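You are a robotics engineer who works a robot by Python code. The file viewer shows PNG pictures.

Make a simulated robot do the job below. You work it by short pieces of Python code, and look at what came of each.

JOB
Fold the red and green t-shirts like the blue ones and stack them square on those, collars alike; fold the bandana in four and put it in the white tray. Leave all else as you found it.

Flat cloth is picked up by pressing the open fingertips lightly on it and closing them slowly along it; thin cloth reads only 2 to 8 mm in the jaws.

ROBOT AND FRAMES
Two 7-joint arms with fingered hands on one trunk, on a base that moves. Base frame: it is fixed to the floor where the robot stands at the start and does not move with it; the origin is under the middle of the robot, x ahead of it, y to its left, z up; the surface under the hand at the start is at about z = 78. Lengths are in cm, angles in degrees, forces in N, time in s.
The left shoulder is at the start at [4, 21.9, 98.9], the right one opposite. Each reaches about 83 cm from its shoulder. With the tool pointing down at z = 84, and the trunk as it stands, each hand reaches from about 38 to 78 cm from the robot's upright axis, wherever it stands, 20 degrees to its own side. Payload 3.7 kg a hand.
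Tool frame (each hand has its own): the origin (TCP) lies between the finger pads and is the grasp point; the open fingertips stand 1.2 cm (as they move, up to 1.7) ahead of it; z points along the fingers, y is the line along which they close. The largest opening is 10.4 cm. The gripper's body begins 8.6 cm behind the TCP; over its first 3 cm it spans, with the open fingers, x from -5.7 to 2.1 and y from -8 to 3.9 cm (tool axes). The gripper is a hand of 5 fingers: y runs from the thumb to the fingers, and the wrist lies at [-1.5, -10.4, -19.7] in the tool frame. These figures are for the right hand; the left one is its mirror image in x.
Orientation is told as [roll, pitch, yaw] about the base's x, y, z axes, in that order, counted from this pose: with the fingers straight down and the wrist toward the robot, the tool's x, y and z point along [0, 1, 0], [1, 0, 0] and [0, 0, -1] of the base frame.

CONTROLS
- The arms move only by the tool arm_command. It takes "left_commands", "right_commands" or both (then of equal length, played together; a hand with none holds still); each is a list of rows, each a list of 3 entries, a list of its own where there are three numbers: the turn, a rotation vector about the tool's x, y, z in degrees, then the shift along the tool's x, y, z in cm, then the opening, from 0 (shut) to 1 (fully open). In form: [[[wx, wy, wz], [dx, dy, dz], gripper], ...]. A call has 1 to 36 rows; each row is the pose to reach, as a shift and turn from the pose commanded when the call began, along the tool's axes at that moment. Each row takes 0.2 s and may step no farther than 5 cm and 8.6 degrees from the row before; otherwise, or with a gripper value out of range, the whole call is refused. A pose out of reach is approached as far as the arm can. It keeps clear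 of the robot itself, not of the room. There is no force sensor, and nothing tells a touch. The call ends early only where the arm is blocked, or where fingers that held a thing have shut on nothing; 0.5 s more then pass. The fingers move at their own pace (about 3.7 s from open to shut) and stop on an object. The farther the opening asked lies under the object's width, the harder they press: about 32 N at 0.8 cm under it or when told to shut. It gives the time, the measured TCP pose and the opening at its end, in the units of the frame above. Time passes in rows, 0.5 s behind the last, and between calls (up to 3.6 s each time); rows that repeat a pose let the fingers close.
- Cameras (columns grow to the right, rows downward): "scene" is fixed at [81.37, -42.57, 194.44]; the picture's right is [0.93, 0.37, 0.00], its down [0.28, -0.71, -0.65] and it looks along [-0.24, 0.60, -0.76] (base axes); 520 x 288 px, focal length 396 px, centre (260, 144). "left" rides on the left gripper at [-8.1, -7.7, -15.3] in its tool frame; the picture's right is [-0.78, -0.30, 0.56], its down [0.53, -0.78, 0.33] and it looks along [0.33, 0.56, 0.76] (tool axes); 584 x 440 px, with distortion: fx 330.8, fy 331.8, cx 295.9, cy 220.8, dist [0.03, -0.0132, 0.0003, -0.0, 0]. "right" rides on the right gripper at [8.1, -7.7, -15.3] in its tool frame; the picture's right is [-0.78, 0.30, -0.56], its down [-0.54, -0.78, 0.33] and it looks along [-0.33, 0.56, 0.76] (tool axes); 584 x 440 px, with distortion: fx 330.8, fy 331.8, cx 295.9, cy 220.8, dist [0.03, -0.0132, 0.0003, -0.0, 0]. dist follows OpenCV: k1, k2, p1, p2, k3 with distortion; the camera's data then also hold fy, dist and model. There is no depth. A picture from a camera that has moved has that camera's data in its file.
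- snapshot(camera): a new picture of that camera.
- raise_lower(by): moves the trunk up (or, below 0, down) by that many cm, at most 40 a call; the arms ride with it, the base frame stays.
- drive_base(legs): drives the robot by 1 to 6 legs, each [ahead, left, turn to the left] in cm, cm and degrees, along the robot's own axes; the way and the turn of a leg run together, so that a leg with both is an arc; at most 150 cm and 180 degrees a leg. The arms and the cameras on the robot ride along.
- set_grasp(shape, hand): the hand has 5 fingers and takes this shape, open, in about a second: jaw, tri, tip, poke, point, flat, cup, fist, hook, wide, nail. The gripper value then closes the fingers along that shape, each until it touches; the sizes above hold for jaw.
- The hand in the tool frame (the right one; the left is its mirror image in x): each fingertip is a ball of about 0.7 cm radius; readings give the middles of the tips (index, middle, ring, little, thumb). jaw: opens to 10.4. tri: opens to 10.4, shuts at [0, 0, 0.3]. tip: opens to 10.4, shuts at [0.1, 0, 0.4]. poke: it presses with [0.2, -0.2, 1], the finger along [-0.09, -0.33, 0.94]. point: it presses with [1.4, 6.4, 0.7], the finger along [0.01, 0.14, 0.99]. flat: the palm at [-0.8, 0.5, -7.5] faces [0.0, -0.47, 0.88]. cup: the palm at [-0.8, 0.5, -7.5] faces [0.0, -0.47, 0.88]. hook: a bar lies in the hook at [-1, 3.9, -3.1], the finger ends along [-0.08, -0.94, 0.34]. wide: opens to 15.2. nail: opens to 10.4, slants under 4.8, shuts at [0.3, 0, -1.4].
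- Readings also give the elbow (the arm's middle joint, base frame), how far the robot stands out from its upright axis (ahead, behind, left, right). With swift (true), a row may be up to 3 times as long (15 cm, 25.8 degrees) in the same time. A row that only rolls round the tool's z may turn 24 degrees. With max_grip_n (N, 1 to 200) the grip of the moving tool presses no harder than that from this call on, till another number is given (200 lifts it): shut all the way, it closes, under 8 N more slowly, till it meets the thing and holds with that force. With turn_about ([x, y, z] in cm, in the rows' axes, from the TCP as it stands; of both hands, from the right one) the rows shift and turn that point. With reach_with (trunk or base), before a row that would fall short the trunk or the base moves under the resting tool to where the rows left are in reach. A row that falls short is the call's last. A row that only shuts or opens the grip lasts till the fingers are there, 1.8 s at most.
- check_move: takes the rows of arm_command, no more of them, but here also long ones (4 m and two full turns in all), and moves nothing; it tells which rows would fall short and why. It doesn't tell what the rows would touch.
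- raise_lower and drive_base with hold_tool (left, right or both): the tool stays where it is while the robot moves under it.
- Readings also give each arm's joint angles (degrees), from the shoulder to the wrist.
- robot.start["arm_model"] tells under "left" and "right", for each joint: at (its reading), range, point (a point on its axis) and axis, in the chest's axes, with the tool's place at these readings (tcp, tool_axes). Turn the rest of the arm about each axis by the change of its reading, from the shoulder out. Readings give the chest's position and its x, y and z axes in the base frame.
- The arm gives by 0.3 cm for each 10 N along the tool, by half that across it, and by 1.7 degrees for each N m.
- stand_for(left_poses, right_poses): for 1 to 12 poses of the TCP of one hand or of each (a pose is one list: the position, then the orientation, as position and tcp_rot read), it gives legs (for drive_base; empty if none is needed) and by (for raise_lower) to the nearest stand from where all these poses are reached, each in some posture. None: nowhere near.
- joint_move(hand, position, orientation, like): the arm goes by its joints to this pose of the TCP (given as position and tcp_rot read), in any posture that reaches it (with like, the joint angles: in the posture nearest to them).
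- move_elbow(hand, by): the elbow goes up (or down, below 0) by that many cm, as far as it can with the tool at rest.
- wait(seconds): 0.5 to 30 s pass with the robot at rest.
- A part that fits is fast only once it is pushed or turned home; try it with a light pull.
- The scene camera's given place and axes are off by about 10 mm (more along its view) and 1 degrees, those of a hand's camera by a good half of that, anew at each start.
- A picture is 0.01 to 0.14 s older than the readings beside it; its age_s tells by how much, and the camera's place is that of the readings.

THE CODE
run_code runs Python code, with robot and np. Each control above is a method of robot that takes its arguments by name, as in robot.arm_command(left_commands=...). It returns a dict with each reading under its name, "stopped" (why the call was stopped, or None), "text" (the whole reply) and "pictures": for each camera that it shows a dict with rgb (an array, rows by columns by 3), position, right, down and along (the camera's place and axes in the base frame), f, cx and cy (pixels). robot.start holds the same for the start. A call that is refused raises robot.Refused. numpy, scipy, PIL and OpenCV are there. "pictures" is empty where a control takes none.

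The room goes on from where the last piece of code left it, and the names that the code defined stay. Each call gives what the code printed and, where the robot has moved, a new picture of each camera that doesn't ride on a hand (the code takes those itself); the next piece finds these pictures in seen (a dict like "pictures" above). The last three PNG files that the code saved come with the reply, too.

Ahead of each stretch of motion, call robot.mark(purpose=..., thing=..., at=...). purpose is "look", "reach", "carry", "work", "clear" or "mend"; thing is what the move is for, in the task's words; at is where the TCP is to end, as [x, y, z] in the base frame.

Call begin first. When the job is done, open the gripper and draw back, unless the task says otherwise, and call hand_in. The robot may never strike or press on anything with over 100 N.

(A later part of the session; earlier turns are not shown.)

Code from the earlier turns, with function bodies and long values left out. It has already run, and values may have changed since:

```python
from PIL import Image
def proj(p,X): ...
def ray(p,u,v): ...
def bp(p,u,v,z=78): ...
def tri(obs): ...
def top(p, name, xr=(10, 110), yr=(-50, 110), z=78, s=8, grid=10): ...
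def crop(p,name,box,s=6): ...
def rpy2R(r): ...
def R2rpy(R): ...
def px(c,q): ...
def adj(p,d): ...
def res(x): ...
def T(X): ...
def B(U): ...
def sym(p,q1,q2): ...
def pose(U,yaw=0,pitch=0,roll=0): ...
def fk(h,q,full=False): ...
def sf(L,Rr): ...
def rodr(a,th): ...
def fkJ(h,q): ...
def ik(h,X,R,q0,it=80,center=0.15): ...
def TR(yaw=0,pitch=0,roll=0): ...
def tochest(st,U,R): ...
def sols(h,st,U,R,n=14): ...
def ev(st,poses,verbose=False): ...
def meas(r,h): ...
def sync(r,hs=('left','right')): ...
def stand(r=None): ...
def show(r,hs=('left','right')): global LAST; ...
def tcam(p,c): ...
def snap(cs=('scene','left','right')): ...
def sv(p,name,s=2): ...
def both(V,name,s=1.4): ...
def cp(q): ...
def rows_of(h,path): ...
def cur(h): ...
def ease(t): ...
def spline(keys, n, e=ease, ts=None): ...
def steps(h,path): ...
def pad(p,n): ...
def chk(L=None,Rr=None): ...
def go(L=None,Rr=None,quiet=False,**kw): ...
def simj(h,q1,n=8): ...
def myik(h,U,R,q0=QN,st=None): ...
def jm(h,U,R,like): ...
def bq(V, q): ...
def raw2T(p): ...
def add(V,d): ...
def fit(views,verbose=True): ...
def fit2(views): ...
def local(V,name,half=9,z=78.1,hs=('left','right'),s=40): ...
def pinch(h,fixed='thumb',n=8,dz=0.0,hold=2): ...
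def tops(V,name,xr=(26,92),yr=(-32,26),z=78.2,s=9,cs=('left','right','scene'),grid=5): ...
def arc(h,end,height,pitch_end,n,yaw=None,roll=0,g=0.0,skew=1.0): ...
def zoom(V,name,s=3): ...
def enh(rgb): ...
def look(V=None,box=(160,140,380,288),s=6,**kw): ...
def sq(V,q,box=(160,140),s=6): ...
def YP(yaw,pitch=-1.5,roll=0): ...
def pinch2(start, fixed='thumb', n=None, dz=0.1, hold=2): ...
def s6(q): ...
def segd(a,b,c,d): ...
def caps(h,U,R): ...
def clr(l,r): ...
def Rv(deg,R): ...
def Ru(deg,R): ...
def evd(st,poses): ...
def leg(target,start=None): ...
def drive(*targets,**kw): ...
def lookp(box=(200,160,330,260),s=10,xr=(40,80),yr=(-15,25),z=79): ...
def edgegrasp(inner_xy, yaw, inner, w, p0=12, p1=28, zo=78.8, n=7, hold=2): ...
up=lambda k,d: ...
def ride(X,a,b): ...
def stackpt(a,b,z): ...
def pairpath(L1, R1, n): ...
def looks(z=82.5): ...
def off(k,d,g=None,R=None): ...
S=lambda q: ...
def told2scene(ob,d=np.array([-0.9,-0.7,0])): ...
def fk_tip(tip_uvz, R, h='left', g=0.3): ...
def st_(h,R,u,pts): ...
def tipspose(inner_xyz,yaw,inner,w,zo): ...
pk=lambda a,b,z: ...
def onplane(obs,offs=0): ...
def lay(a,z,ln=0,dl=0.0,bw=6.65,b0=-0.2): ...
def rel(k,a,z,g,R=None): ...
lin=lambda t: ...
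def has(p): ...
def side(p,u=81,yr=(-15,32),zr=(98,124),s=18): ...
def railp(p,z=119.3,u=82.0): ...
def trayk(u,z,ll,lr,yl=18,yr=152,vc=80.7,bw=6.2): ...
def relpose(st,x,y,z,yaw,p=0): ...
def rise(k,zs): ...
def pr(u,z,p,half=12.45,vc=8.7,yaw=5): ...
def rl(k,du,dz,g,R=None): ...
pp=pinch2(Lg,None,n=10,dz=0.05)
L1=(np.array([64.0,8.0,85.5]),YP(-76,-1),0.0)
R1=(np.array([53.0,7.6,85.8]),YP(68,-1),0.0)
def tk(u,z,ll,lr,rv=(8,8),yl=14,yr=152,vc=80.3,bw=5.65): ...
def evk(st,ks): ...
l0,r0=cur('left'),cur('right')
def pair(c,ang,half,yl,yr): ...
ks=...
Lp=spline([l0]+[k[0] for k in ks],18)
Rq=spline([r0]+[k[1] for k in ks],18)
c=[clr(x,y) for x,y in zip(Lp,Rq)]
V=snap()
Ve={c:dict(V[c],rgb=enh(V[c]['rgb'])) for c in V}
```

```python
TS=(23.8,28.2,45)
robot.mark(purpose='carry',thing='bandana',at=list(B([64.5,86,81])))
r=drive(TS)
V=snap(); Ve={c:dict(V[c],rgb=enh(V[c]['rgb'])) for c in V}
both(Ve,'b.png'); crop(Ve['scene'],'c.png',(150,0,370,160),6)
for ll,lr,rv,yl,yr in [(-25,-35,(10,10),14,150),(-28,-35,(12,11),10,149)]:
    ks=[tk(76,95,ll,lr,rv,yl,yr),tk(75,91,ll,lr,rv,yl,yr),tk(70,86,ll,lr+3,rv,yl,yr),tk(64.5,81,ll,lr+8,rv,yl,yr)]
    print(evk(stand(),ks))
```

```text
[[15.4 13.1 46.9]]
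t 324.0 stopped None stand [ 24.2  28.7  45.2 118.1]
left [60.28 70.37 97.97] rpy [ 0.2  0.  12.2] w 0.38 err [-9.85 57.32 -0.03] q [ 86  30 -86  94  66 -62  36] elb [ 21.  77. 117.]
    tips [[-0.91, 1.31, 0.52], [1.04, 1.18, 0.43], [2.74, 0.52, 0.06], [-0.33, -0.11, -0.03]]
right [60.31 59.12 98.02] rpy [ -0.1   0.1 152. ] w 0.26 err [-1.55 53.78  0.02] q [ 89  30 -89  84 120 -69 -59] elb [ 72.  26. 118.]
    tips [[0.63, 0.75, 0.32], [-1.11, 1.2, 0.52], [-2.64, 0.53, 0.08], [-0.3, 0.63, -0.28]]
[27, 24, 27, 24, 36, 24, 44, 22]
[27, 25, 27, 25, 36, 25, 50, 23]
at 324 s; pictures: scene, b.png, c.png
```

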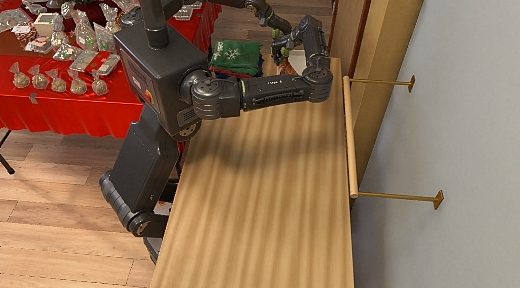

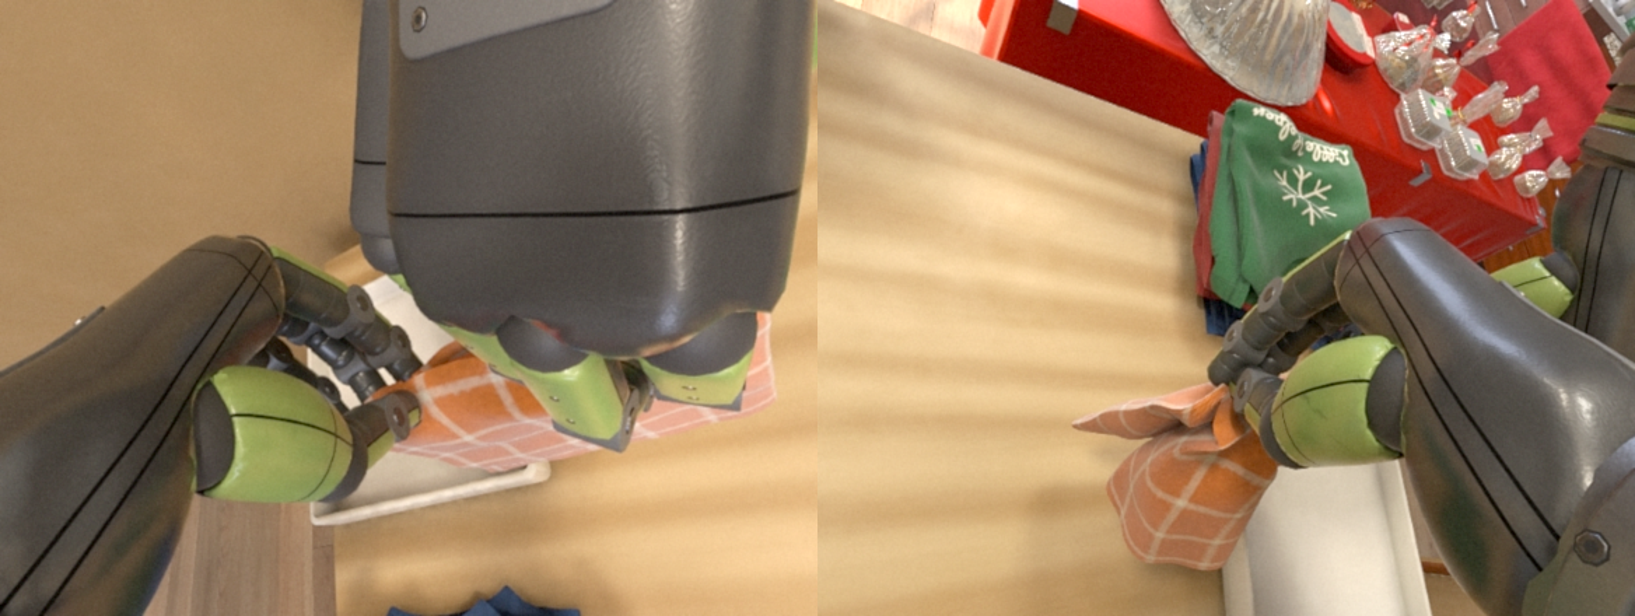

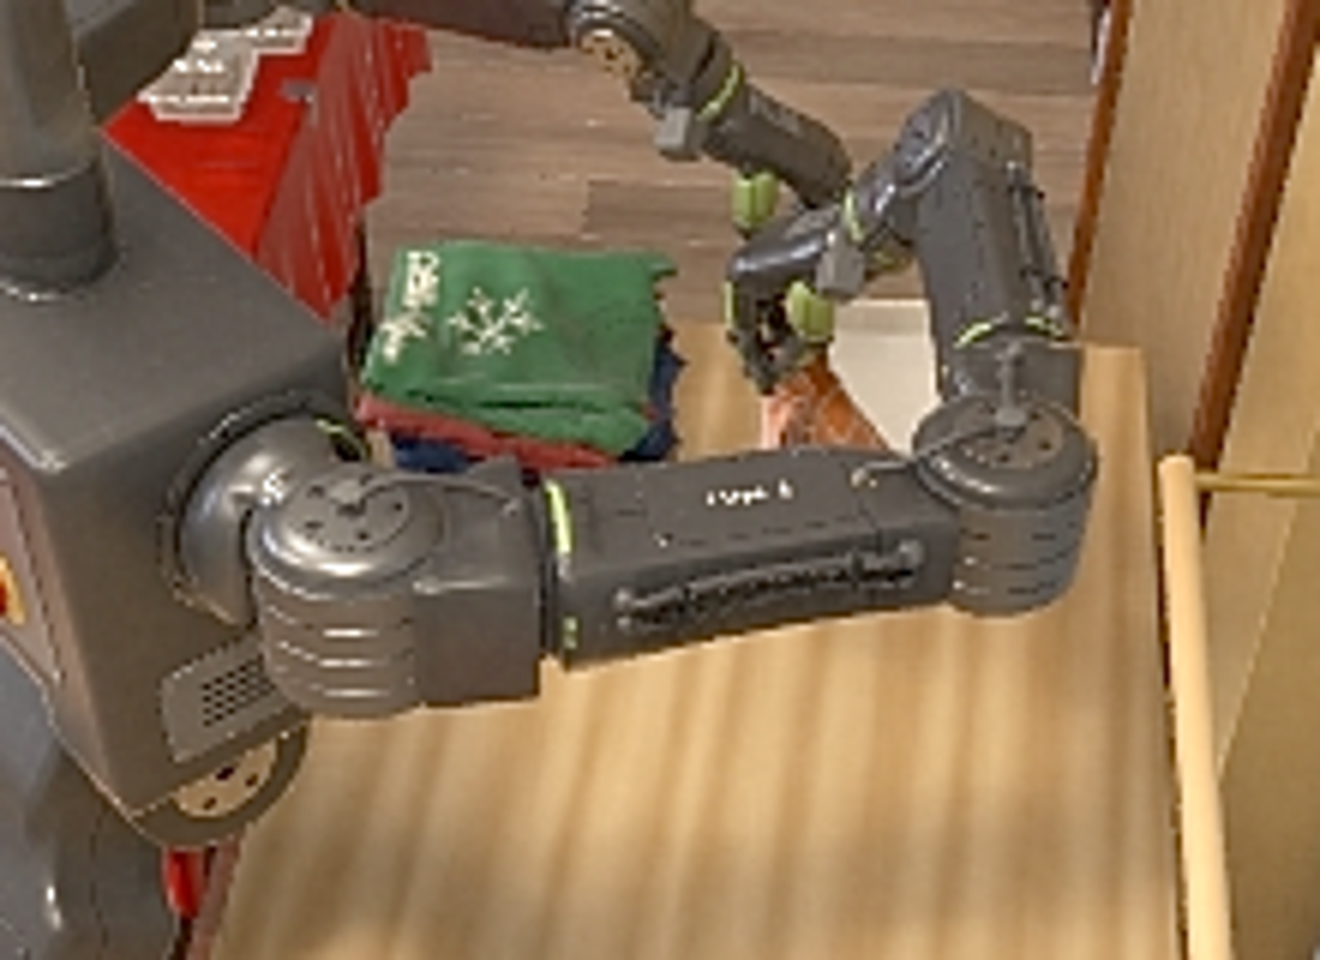

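```python
tops(Ve,'a.png',xr=(52,86),yr=(52,96),z=81,s=16)
print([np.round(bp(*bq(V,q),81),1) for q in [(315,520),(545,472)]])
print('flare',np.round(V['right']['position'],1),[np.round(bp(*bq(V,q),z),1) for q in [(1073,425),(1108,487),(1145,565),(1215,570)] for z in (85,87)])
rv=(8,8)
ks=[pair((66,73,97.5),90,5.65,13,151),tk(74,96.5,-20,-28,rv,14,151),tk(76,93,-25,-35,(10,10),14,150),tk(74,90,-25,-35,(10,10),14,150),tk(69.5,86,-25,-33,(8,8),14,151),tk(64.7,81.3,-25,-28,(5,5),14,153)]
ks[0]=tuple((k[0],Ru(-8,k[1]),0.0) for k in ks[0])
Lp=spline([cur('left')]+[k[0] for k in ks],30); Rq=spline([cur('right')]+[k[1] for k in ks],30)
c=[clr(x,y) for x,y in zip(Lp,Rq)]; print(np.round(c,1),steps('left',Lp),steps('right',Rq)); chk(Lp,Rq)
print(np.round([(x[0]+y[0])/2 for x,y in zip(Lp,Rq)],1).tolist()); print(np.round([np.linalg.norm(x[0]-y[0]) for x,y in zip(Lp,Rq)],2))
```

```text
[array([59.4, 91.5, 81. ]), array([59.1, 70.6, 81. ])]
flare [ 63.5  48.3 113.6] [array([59.8, 56.3, 85. ]), array([60. , 55.7, 87. ]), array([63.4, 58.4, 85. ]), array([63.4, 57.7, 87. ]), array([67.8, 60.6, 85. ]), array([67.5, 59.8, 87. ]), array([68.8, 65.3, 85. ]), array([68.4, 64.1, 87. ])]
[2.8 2.8 2.8 2.8 2.8 2.9 2.9 2.9 2.9 2.8 2.8 2.7 2.6 2.5 2.2 2.1 2.  2.  2.  2.  2.1 2.2 2.3 2.4 2.6 2.6 2.6 2.6 2.7 2.7] (np.float64(2.1155669969993967), np.float64(2.4203019430209634)) (np.float64(2.110833963705383), np.float64(3.603377501224088))
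CHECK every row is in reach
left fingertips at the last pose, as now bent (base frame): [[39.8, 100.5, 81.5], [38.7, 102.2, 81.5], [37.2, 103.2, 81.5], [36.2, 104.5, 82.7], [38.2, 100.3, 81.3]]
right fingertips at the last pose, as now bent (base frame): [[40.6, 89.4, 80.7], [40.5, 91.2, 80.8], [41.2, 92.4, 81.9], [40.7, 93.7, 83.5], [40.6, 90.1, 81.5]]
[[60.6, 65.3, 98.0], [60.9, 65.9, 98.0], [61.4, 66.7, 97.9], [62.0, 67.6, 97.9], [62.6, 68.6, 97.8], [63.3, 69.6, 97.8], [64.2, 70.7, 97.7], [65.1, 71.9, 97.6], [66.1, 73.1, 97.5], [67.2, 74.4, 97.4], [68.5, 75.9, 97.3], [69.9, 77.4, 97.2], [71.3, 78.8, 97.0], [72.6, 79.8, 96.8], [73.8, 80.3, 96.6], [75.0, 80.3, 95.5], [75.9, 80.3, 93.6], [75.7, 80.3, 92.0], [74.5, 80.3, 90.6], [73.4, 80.3, 89.3], [72.1, 80.3, 88.2], [70.9, 80.3, 87.2], [69.8, 80.3, 86.2], [68.7, 80.3, 85.3], [67.8, 80.3, 84.4], [67.0, 80.3, 83.6], [66.2, 80.3, 82.9], [65.6, 80.3, 82.2], [65.1, 80.3, 81.7], [64.7, 80.3, 81.3]]
[11.25 11.25 11.25 11.26 11.26 11.26 11.26 11.27 11.27 11.26 11.27 11.27 11.28 11.29 11.3  11.3  11.3  11.3  11.3  11.3  11.3  11.3  11.3  11.3  11.3  11.3  11.3  11.3  11.3  11.3 ]
at 325 s; pictures: scene, a.png
```

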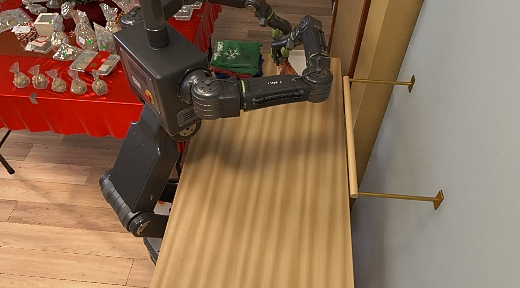

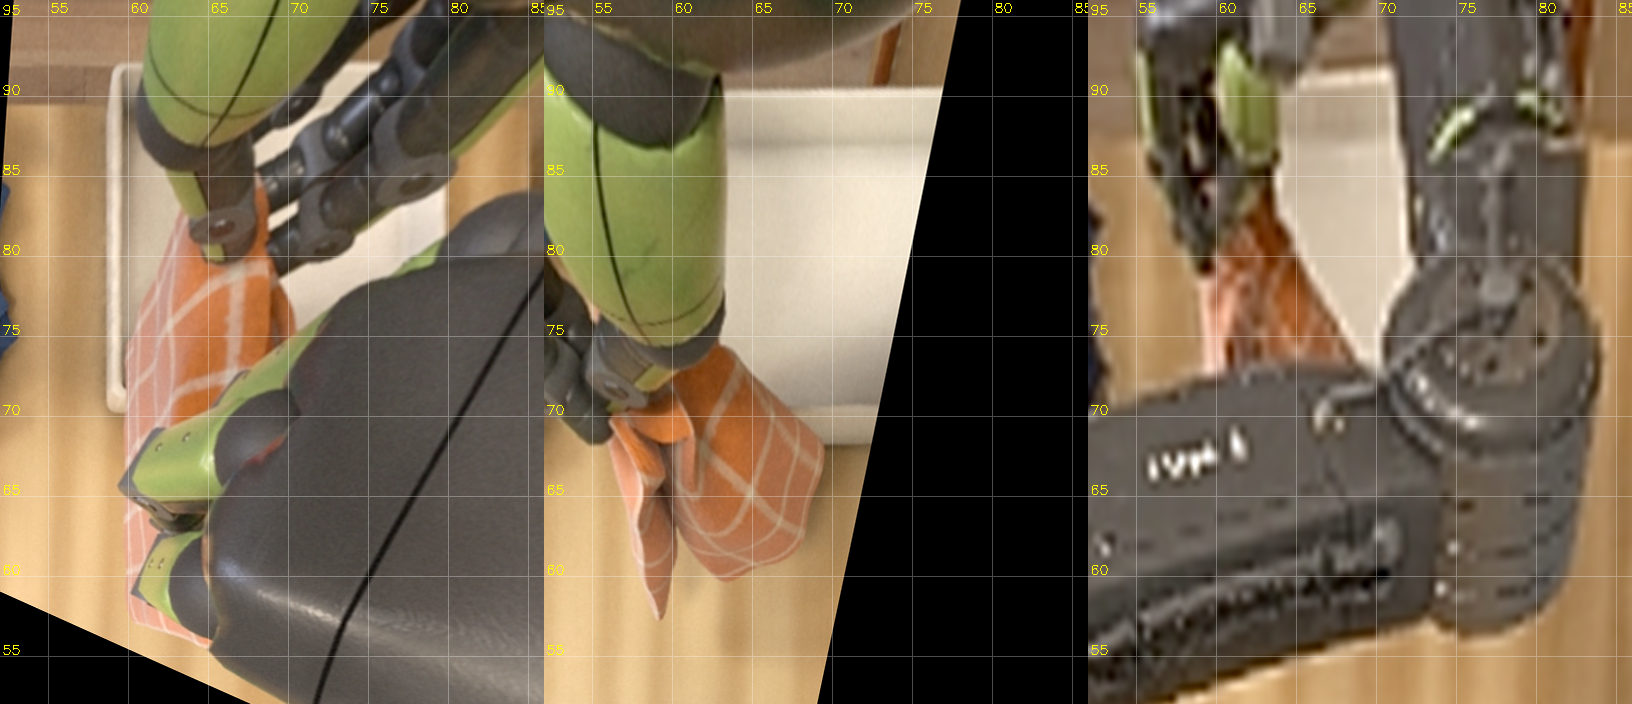

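```python
ks=[pair((66,73.2,97.5),90,5.65,13,151),tk(74,96.5,-20,-28,rv,14,151,80.8),tk(76,93,-25,-35,(10,10),14,150,80.9),tk(74,90,-25,-35,(10,10),14,150,80.9),tk(69.5,86,-25,-33,(8,8),14,151,80.9),tk(64.7,81.5,-25,-28,(5,5),14,153,80.9)]
ks[0]=tuple((k[0],Ru(-8,k[1]),0.0) for k in ks[0])
Lp=spline([cur('left')]+[k[0] for k in ks],28); Rq=spline([cur('right')]+[k[1] for k in ks],28)
r_=robot.check_move(left_commands=rows_of('left',Lp),right_commands=rows_of('right',Rq)); print(r_['text'][:60]); assert 'every row is in reach' in r_['text']
r=go(Lp,Rq)
V=snap(); Ve={c:dict(V[c],rgb=enh(V[c]['rgb'])) for c in V}
both(Ve,'b.png'); crop(Ve['scene'],'c.png',(230,0,350,110),8); tops(Ve,'a.png',xr=(54,86),yr=(66,96),z=79,s=17)
```

```text
every row is in reach
left fingertips at the last pose, as n
t 331.4 stopped None stand [ 24.2  28.8  45.2 118.2]
left [64.81 86.53 81.59] rpy [ -1.2 -25.5  13.2] w 0.38 err [ 0.11 -0.02  0.09] q [ 58  25 -70  53  89 -15 -27] elb [ 21.  73. 103.]
    tips [[-0.91, 1.31, 0.52], [1.01, 1.29, 0.43], [2.74, 0.52, 0.06], [-0.33, -0.11, -0.03]]
right [64.73 75.19 81.6 ] rpy [-18.4  22.  148.1] w 0.26 err [ 0.03 -0.06  0.1 ] q [ 76  -7 -95  31  94 -56 -76] elb [ 59.  41. 111.]
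    tips [[0.63, 0.75, 0.32], [-1.11, 1.2, 0.52], [-2.83, 0.51, 0.01], [-0.23, 0.65, -0.3]]
at 331 s; pictures: scene, b.png, c.png, a.png
```

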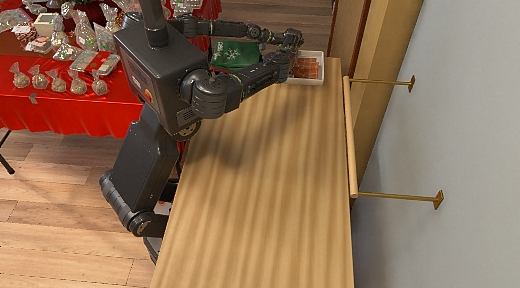

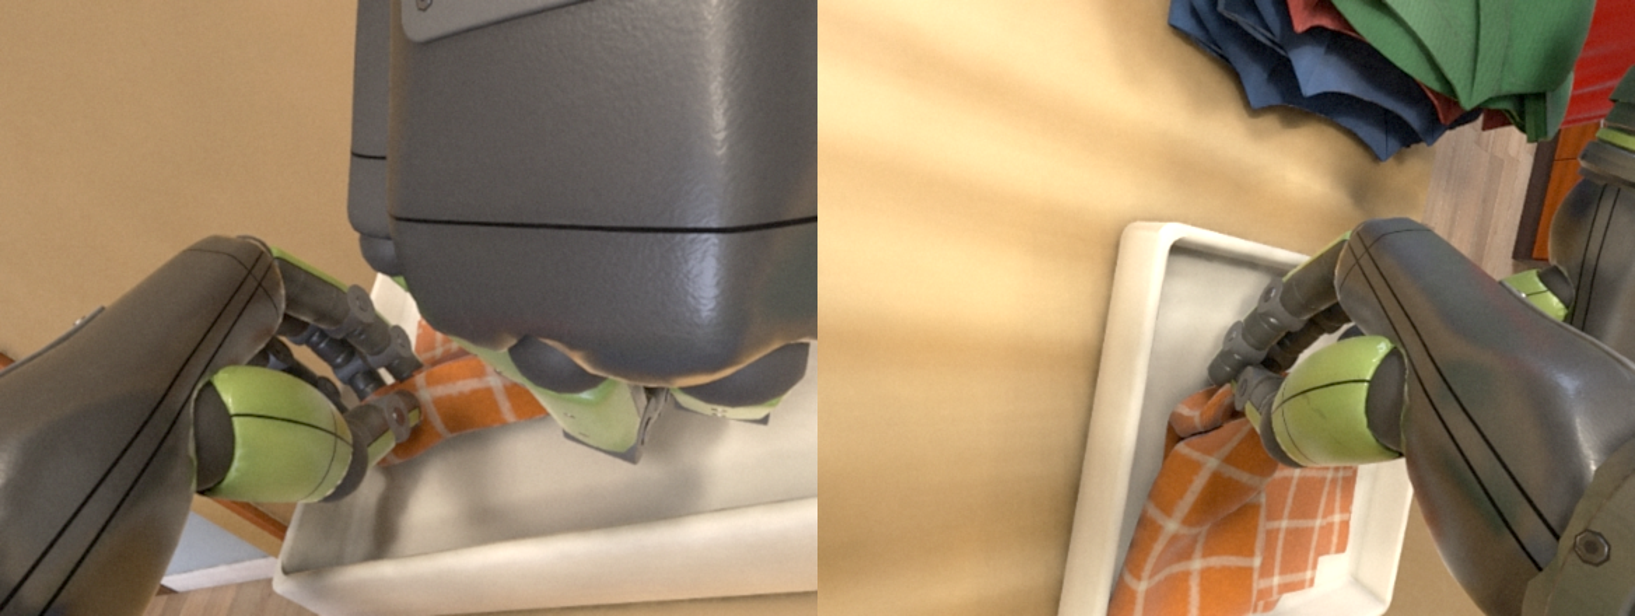

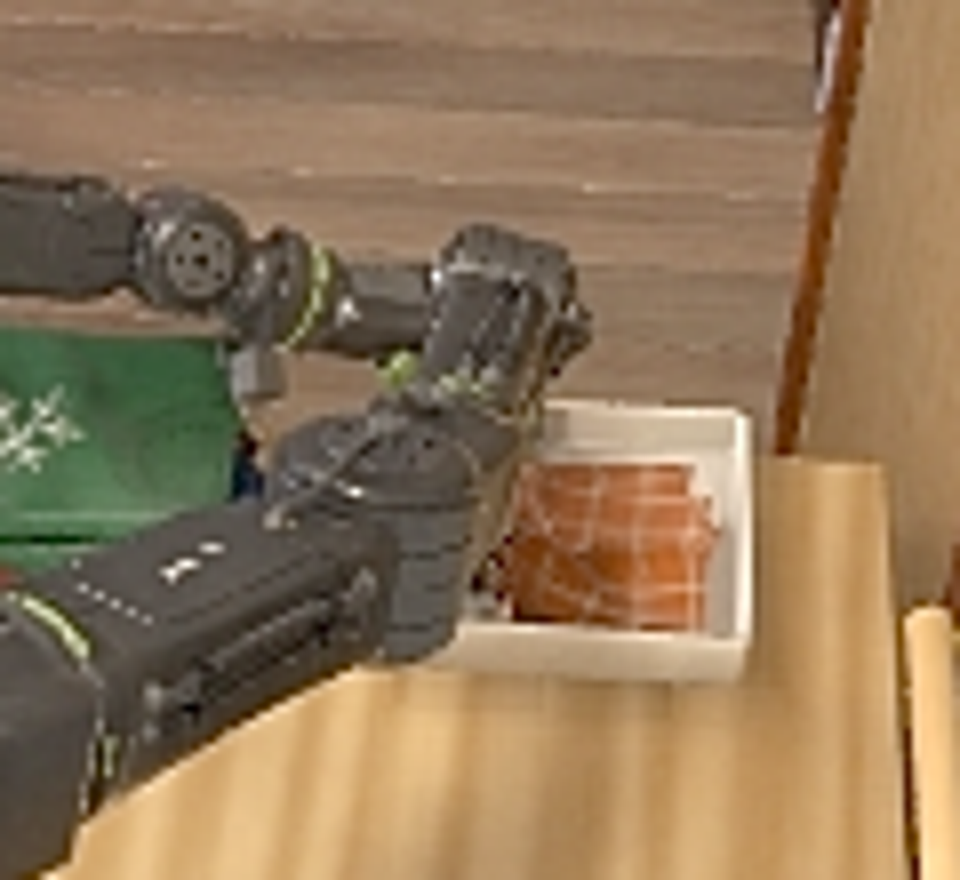

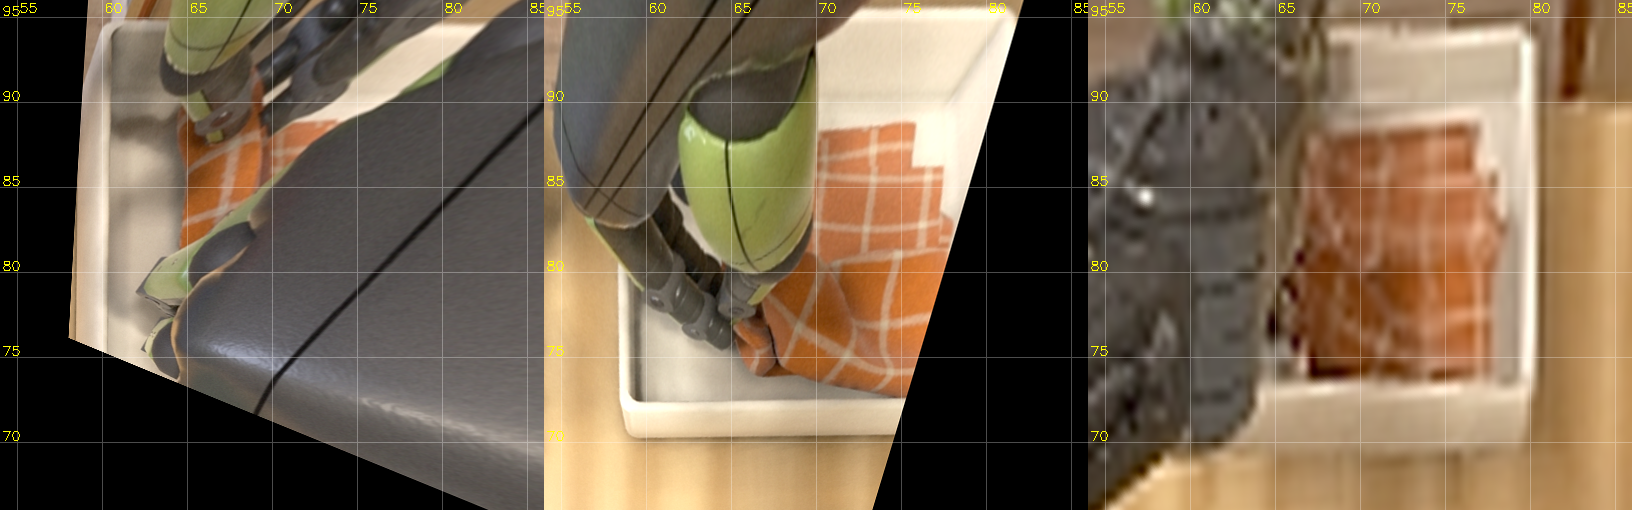

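```python
l0,r0=cur('left'),cur('right')
P={}
for h,k,dz in (('left',l0,-0.4),('right',r0,0.0)):
    a,b=rl(k,-0.7,dz,0.0),rl(k,-1.6,dz+0.6,0.22)
    P[h]=spline([k,a],2,e=lin)+spline([a,b],6,e=lin)
HL=(np.array([59,83,95.]),YP(16,-12),0.3); HR=(np.array([62,66,95.]),Ru(-12,YP(135,0)),0.3)
P['left']+=spline([P['left'][-1],rl(l0,-2.8,3.5,0.26),HL],11); P['right']+=spline([P['right'][-1],rl(r0,-2.6,3.9,0.26),HR],11)
print(np.round([clr(x,y) for x,y in zip(P['left'],P['right'])],1)); chk(P['left'],P['right'])
robot.mark(purpose='clear',thing='bandana',at=list(B(HL[0])))
r=go(P['left'],P['right'])
V=snap(); Ve={c:dict(V[c],rgb=enh(V[c]['rgb'])) for c in V}
both(Ve,'b.png'); crop(Ve['scene'],'c.png',(230,0,350,110),8); tops(Ve,'a.png',xr=(54,86),yr=(66,96),z=79,s=17)
```

```text
[2.6 2.6 2.6 2.6 2.6 2.6 2.6 2.6 2.6 2.5 2.5 2.8 3.3 4.  4.6 5.  5.5 6.  6.4]
CHECK every row is in reach
left fingertips at the last pose, as now bent (base frame): [[35.1, 96.1, 94.8], [34.0, 97.7, 94.9], [32.4, 98.7, 95.2], [31.6, 100.1, 96.4], [33.5, 95.9, 94.9]]
right fingertips at the last pose, as now bent (base frame): [[40.2, 80.5, 94.6], [40.6, 82.2, 94.6], [41.9, 83.3, 95.4], [42.3, 84.6, 96.8], [40.5, 81.2, 95.3]]
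t 340.0 stopped None stand [ 24.2  28.7  45.2 118.2]
left [59.12 82.91 95.01] rpy [  0.2 -12.3  15.8] w 3.17 err [ 0.12 -0.09  0.01] q [ 71  39 -72  86  60 -47  19] elb [ 16.  77. 110.]
    tips [[-0.58, 2.19, 0.36], [1.17, 2.26, 0.47], [2.8, 2.28, 0.08], [0.07, -2.27, 0.37]]
right [61.97 65.96 95.05] rpy [ -8.4   8.4 134.2] w 3.07 err [-0.03 -0.04  0.05] q [ 88  21 -91  79  98 -60 -38] elb [ 71.  30. 117.]
    tips [[0.57, 2.13, 0.33], [-1.08, 2.32, 0.4], [-2.8, 2.3, 0.11], [-0.03, -2.33, 0.27]]
at 340 s; pictures: scene, b.png, c.png, a.png
```

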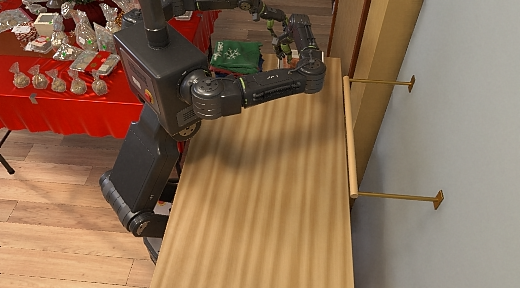

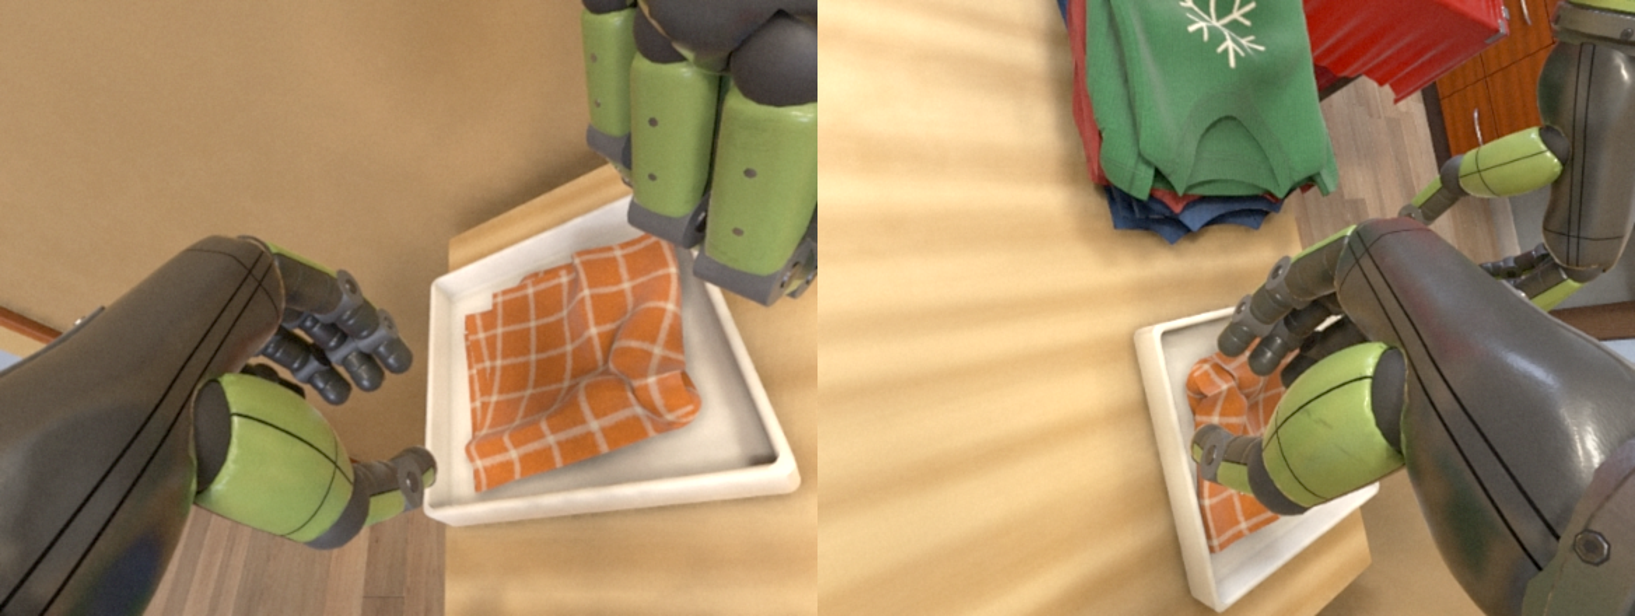

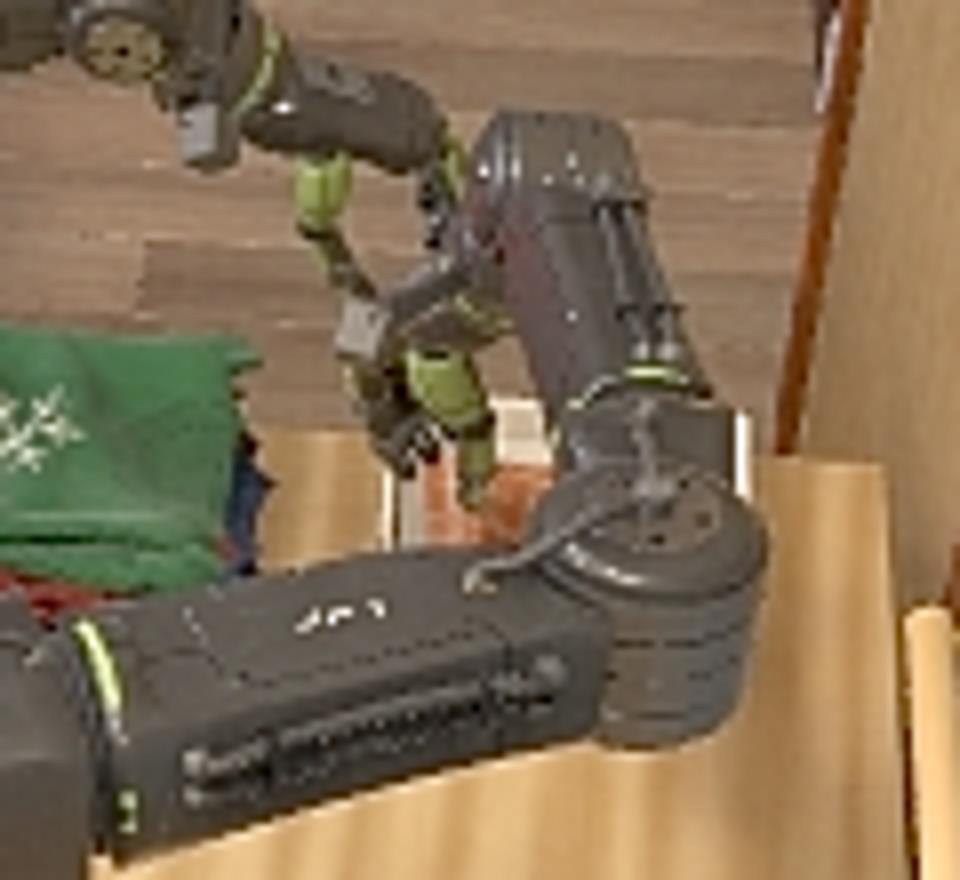

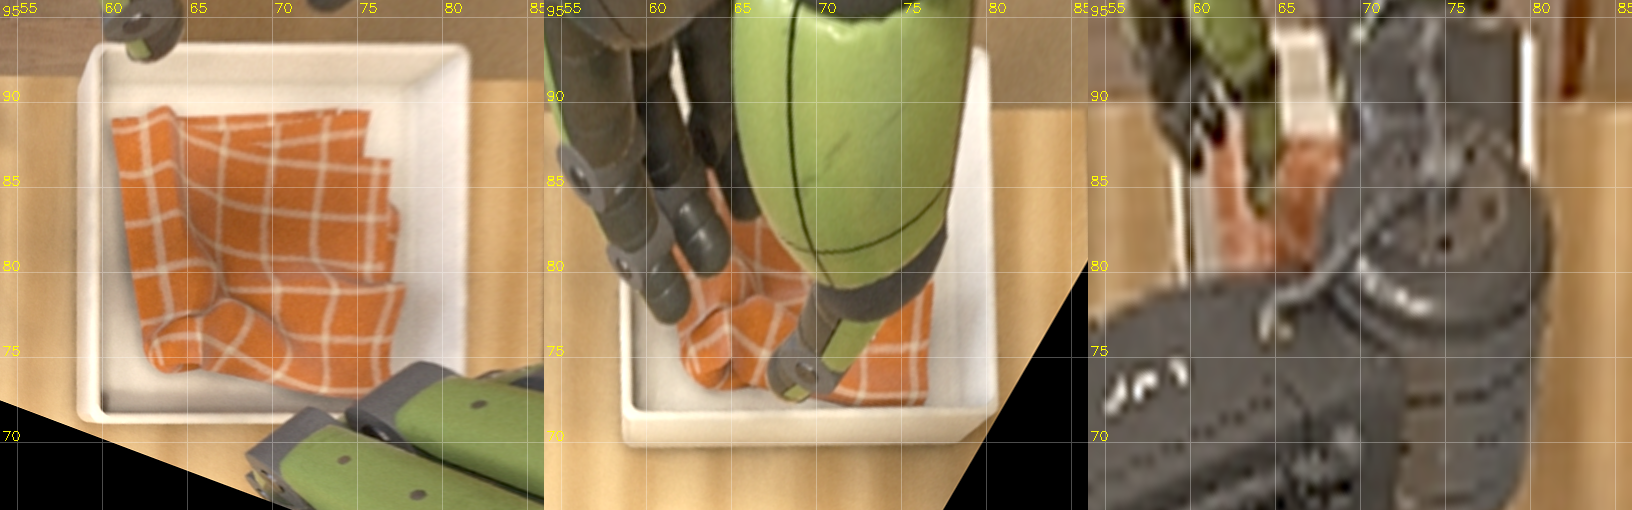

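```python
a=Image.fromarray(Ve['left']['rgb']).crop((320,150,520,370)).resize((1000,1100),Image.BICUBIC)
b=Image.fromarray(Ve['right']['rgb']).crop((230,220,400,420)).resize((850,1000),Image.BICUBIC)
im=Image.new('RGB',(1850,1100)); im.paste(a,(0,0)); im.paste(b,(1000,0)); im.save('a.png')
def aq(q): return (V['left'],320+(q[0]+.5)/5-.5,150+(q[1]+.5)/5-.5) if q[0]<1000 else (V['right'],230+(q[0]-1000+.5)/5-.5,220+(q[1]+.5)/5-.5)
print(np.round(V['left']['position'],1),np.round(V['right']['position'],1))
```

```text
[ 51.5  71.7 108. ] [ 58.8  54.7 110.2]
at 340 s; pictures: a.png
```

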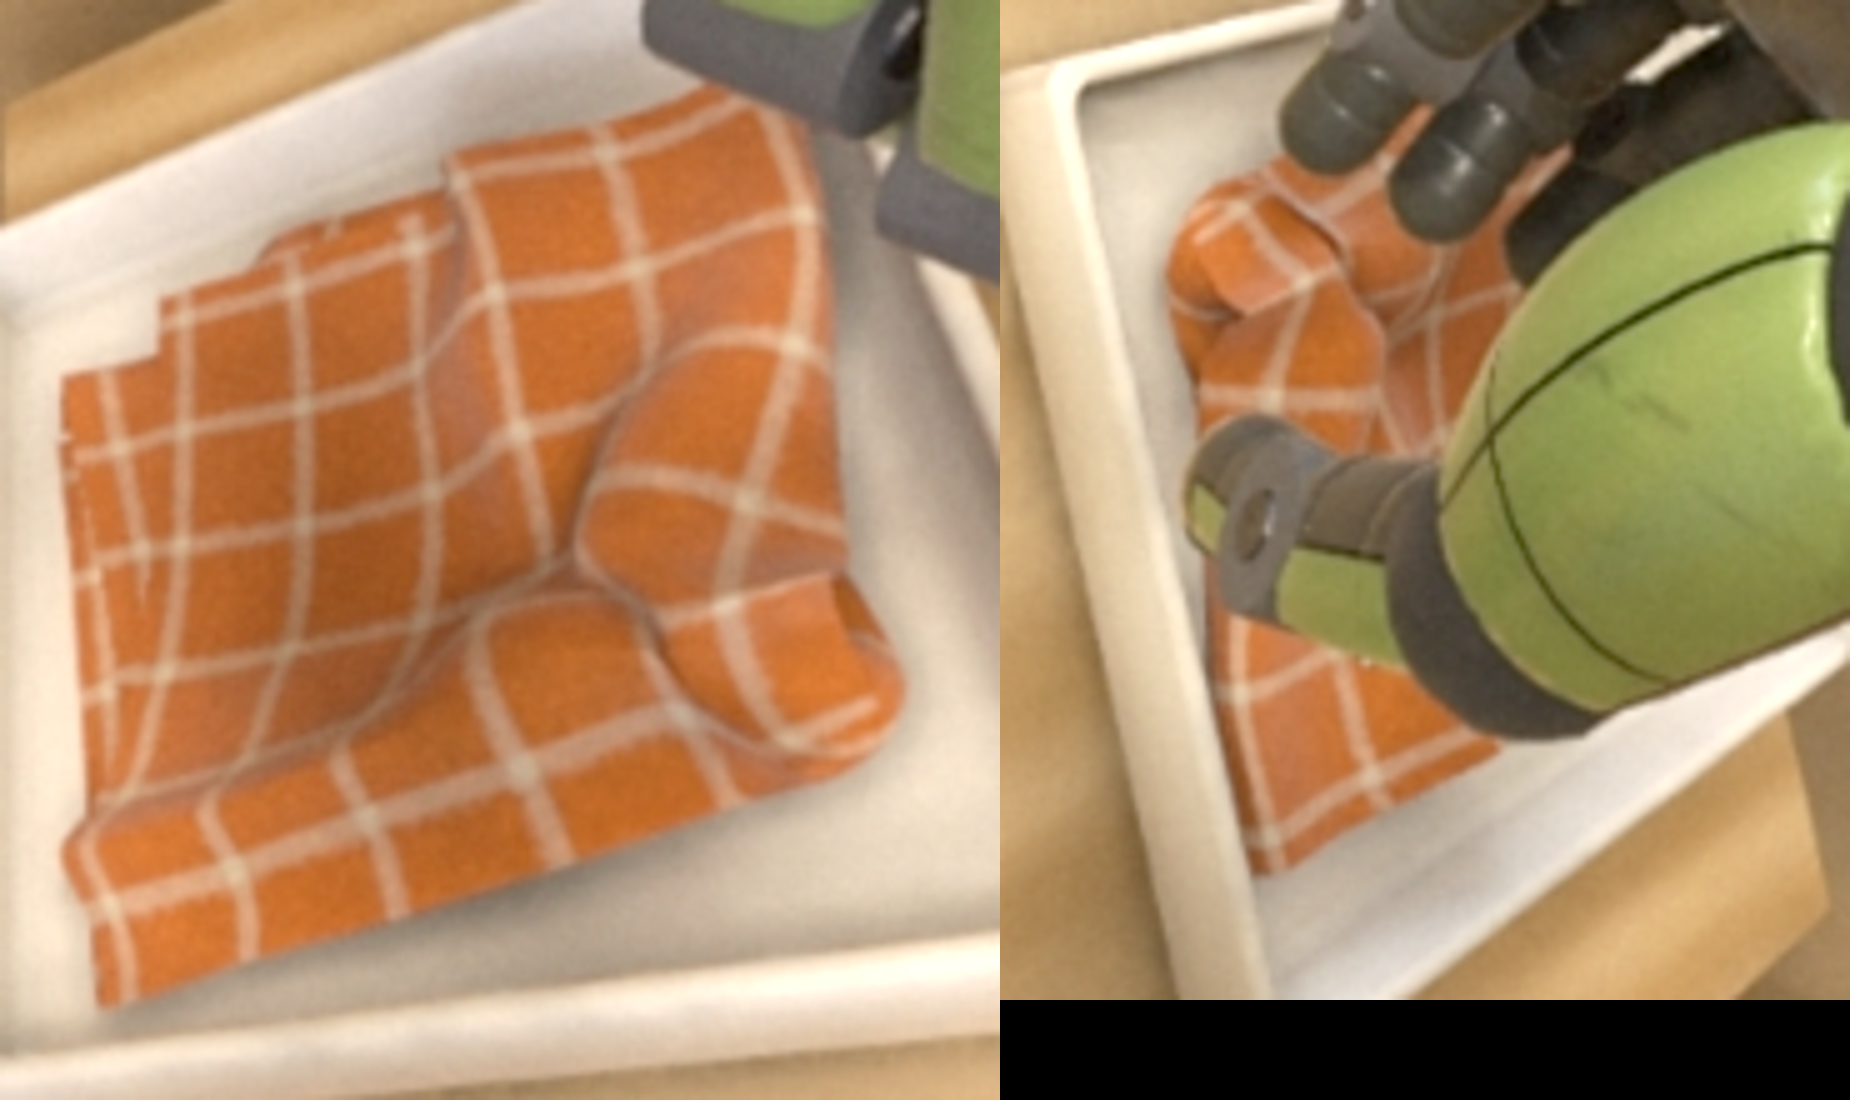

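```python
for nm,a,b in [('corner top',(728,603),(1303,282)),('bulge',(750,495),(1272,396)),('corner x',(790,745),(1243,207)),('fold',(683,713),(1283,170)),('far fold',(803,215),(1237,690)),('far 2',(637,268),(1343,652)),('far edge',(607,152),(1373,780)),('far corner',(748,100),(1268,842))]:
    X,e=tri([aq(a),aq(b)]); print(nm,np.round(X,1),e)
for nm,a,b in [('rim corner',(783,462),(1153,333))]: print(nm,tri([bq(V,a),bq(V,b)]))
for nm,q in dict(nearL=(100,1005),farL=(65,378),farL2=(160,300),farR=(730,80),nearR=(900,690)).items(): print(nm,np.round(bp(*aq(q),78.7),1),np.round(bp(*aq(q),80),1))
```

```text
corner top [64.7 75.8 80.5] [array([2.7, 2.7]), array([2. , 1.7])]
bulge [67.1 75.2 79.4] [array([2.8, 2.6]), array([2.1, 1.7])]
corner x [62.9 75.8 78.8] [array([2.4, 2.5]), array([1.6, 1.5])]
fold [62.7 76.7 80.1] [array([8.6, 8.1]), array([5.8, 4.6])]
far fold [72.9 73.  78.8] [array([2.1, 1.8]), array([1.8, 1.5])]
far 2 [73.3 76.1 78.4] [array([1.2, 1.2]), array([1.2, 0.9])]
far edge [76.2 76.  78.8] [array([1.4, 1.3]), array([1.4, 1.1])]
far corner [76.4 73.2 78.4] [array([1.8, 1.6]), array([1.7, 1.4])]
rim corner (array([59.45903319, 71.43717677, 79.2556039 ]), [array([5.1, 4.7]), array([2.4, 2.6])])
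nearL [60.7 89.2 78.7] [60.3 88.4 80. ]
farL [75.9 89.6 78.7] [74.8 88.8 80. ]
farL2 [77.2 86.8 78.7] [76.  86.1 80. ]
farR [77.1 73.5 78.7] [75.9 73.4 80. ]
nearR [63.7 74.2 78.7] [63.2 74.1 80. ]
at 340 s; pictures: none, as the robot has not moved
```

```python
Rp_=YP(10,-3)
pat=lambda u,v,z:(np.array([u,v,z]),Rp_,0.12)
for X,yw in [((60,52,97),120),((56,50,97),110),((60,54,100),130),((52,50,96),120)]:
    b=(np.array(X,float),YP(yw,0),0.3)
    print(X,yw,evd(stand(),[('right',*b[:2])]),round(min(clr(pat(64,75,z),b) for z in (79.6,84,88)),1))
print(evd(stand(),[('left',*pat(64,75,79.6)[:2]),('left',*pat(62.5,85,79.6)[:2])]))
```

```text
(60, 52, 97) 120 [(29, (73, 16, 109))] 5.3
(56, 50, 97) 110 [(16, (73, 14, 110))] 6.5
(60, 54, 100) 130 [(37, (73, 19, 111))] 3.9
(52, 50, 96) 120 [(15, (73, 17, 109))] 6.5
[(40, (23, 70, 100)), (38, (25, 70, 102))]
at 340 s; pictures: none, as the robot has not moved
```

```python
b=(np.array([71,62,97.]),Ru(-8,YP(128,0)),0.3)
print(evd(stand(),[('right',*b[:2])]))
Rq=spline([cur('right'),b],8)
Lp=spline([cur('left'),(np.array([61.5,79.5,90.]),YP(12,-6),0.2),pat(64.2,74.6,84.5),pat(64.2,74.6,79.65)],14)
Lp+=[Lp[-1]]; Lp+=spline([Lp[-1],pat(64,75,83),pat(62.5,80.2,85.5)],7)
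Rq=pad(Rq,len(Lp)); c=[clr(x,y) for x,y in zip(Lp,Rq)]; print(np.round(c,1)); chk(Lp,Rq); assert min(c)>1.5
robot.mark(purpose='work',thing='bandana',at=list(B([64.2,74.6,79.65])))
r=go(Lp[:15],Rq[:15])
r=go(Lp[15:])
V=snap(); Ve={c:dict(V[c],rgb=enh(V[c]['rgb'])) for c in V}
both(Ve,'b.png'); tops(Ve,'a.png',xr=(54,86),yr=(66,96),z=79,s=17)
```

```text
[(38, (71, 26, 110))]
[ 6.4  6.7  7.1  7.6  8.2  8.6  8.7  8.6  8.1  8.3  8.5  8.7  8.8  9.   9.   8.8  8.7  8.7  8.9  9.4 10.1 10.7]
CHECK every row is in reach
left fingertips at the last pose, as now bent (base frame): [[39.9, 94.9, 85.3], [39.2, 96.5, 85.3], [38.4, 98.0, 85.6], [37.9, 99.4, 86.9], [35.5, 93.5, 85.1]]
right fingertips at the last pose, as now bent (base frame): [[48.7, 80.2, 96.4], [49.6, 81.6, 96.6], [50.6, 82.9, 97.1], [51.1, 84.2, 98.5], [52.7, 78.0, 97.0]]
t 343.9 stopped None stand [ 24.2  28.6  45.2 118.2]
left [64.43 74.51 79.97] rpy [ 0.1 -3.4  9.9] w 1.12 err [ 0.23 -0.09  0.32] q [ 62  21 -79  68  55 -42  17] elb [ 24.  73. 105.]
    tips [[-0.61, 1.45, 0.44], [1.07, 1.28, 0.35], [2.77, 1.36, -0.03], [-0.01, -1.48, 0.33]]
right [71.01 61.98 97.03] rpy [ -6.4   4.9 127.7] w 3.07 err [ 0.01 -0.02  0.03] q [ 88  31 -88  74 106 -63 -46] elb [ 73.  25. 118.]
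    tips [[0.57, 2.13, 0.33], [-1.08, 2.32, 0.4], [-2.8, 2.3, 0.11], [-0.03, -2.33, 0.27]]
t 346.1 stopped None stand [ 24.3  28.6  45.2 118.2]
left [62.58 80.11 85.58] rpy [-0.  -3.1 10. ] w 1.09 err [ 0.08 -0.09  0.08] q [ 68  26 -76  68  66 -46   7] elb [ 22.  75. 108.]
    tips [[-0.61, 1.45, 0.44], [1.07, 1.28, 0.35], [2.79, 1.43, 0.0], [-0.01, -1.48, 0.33]]
at 346 s; pictures: scene, b.png, a.png
```

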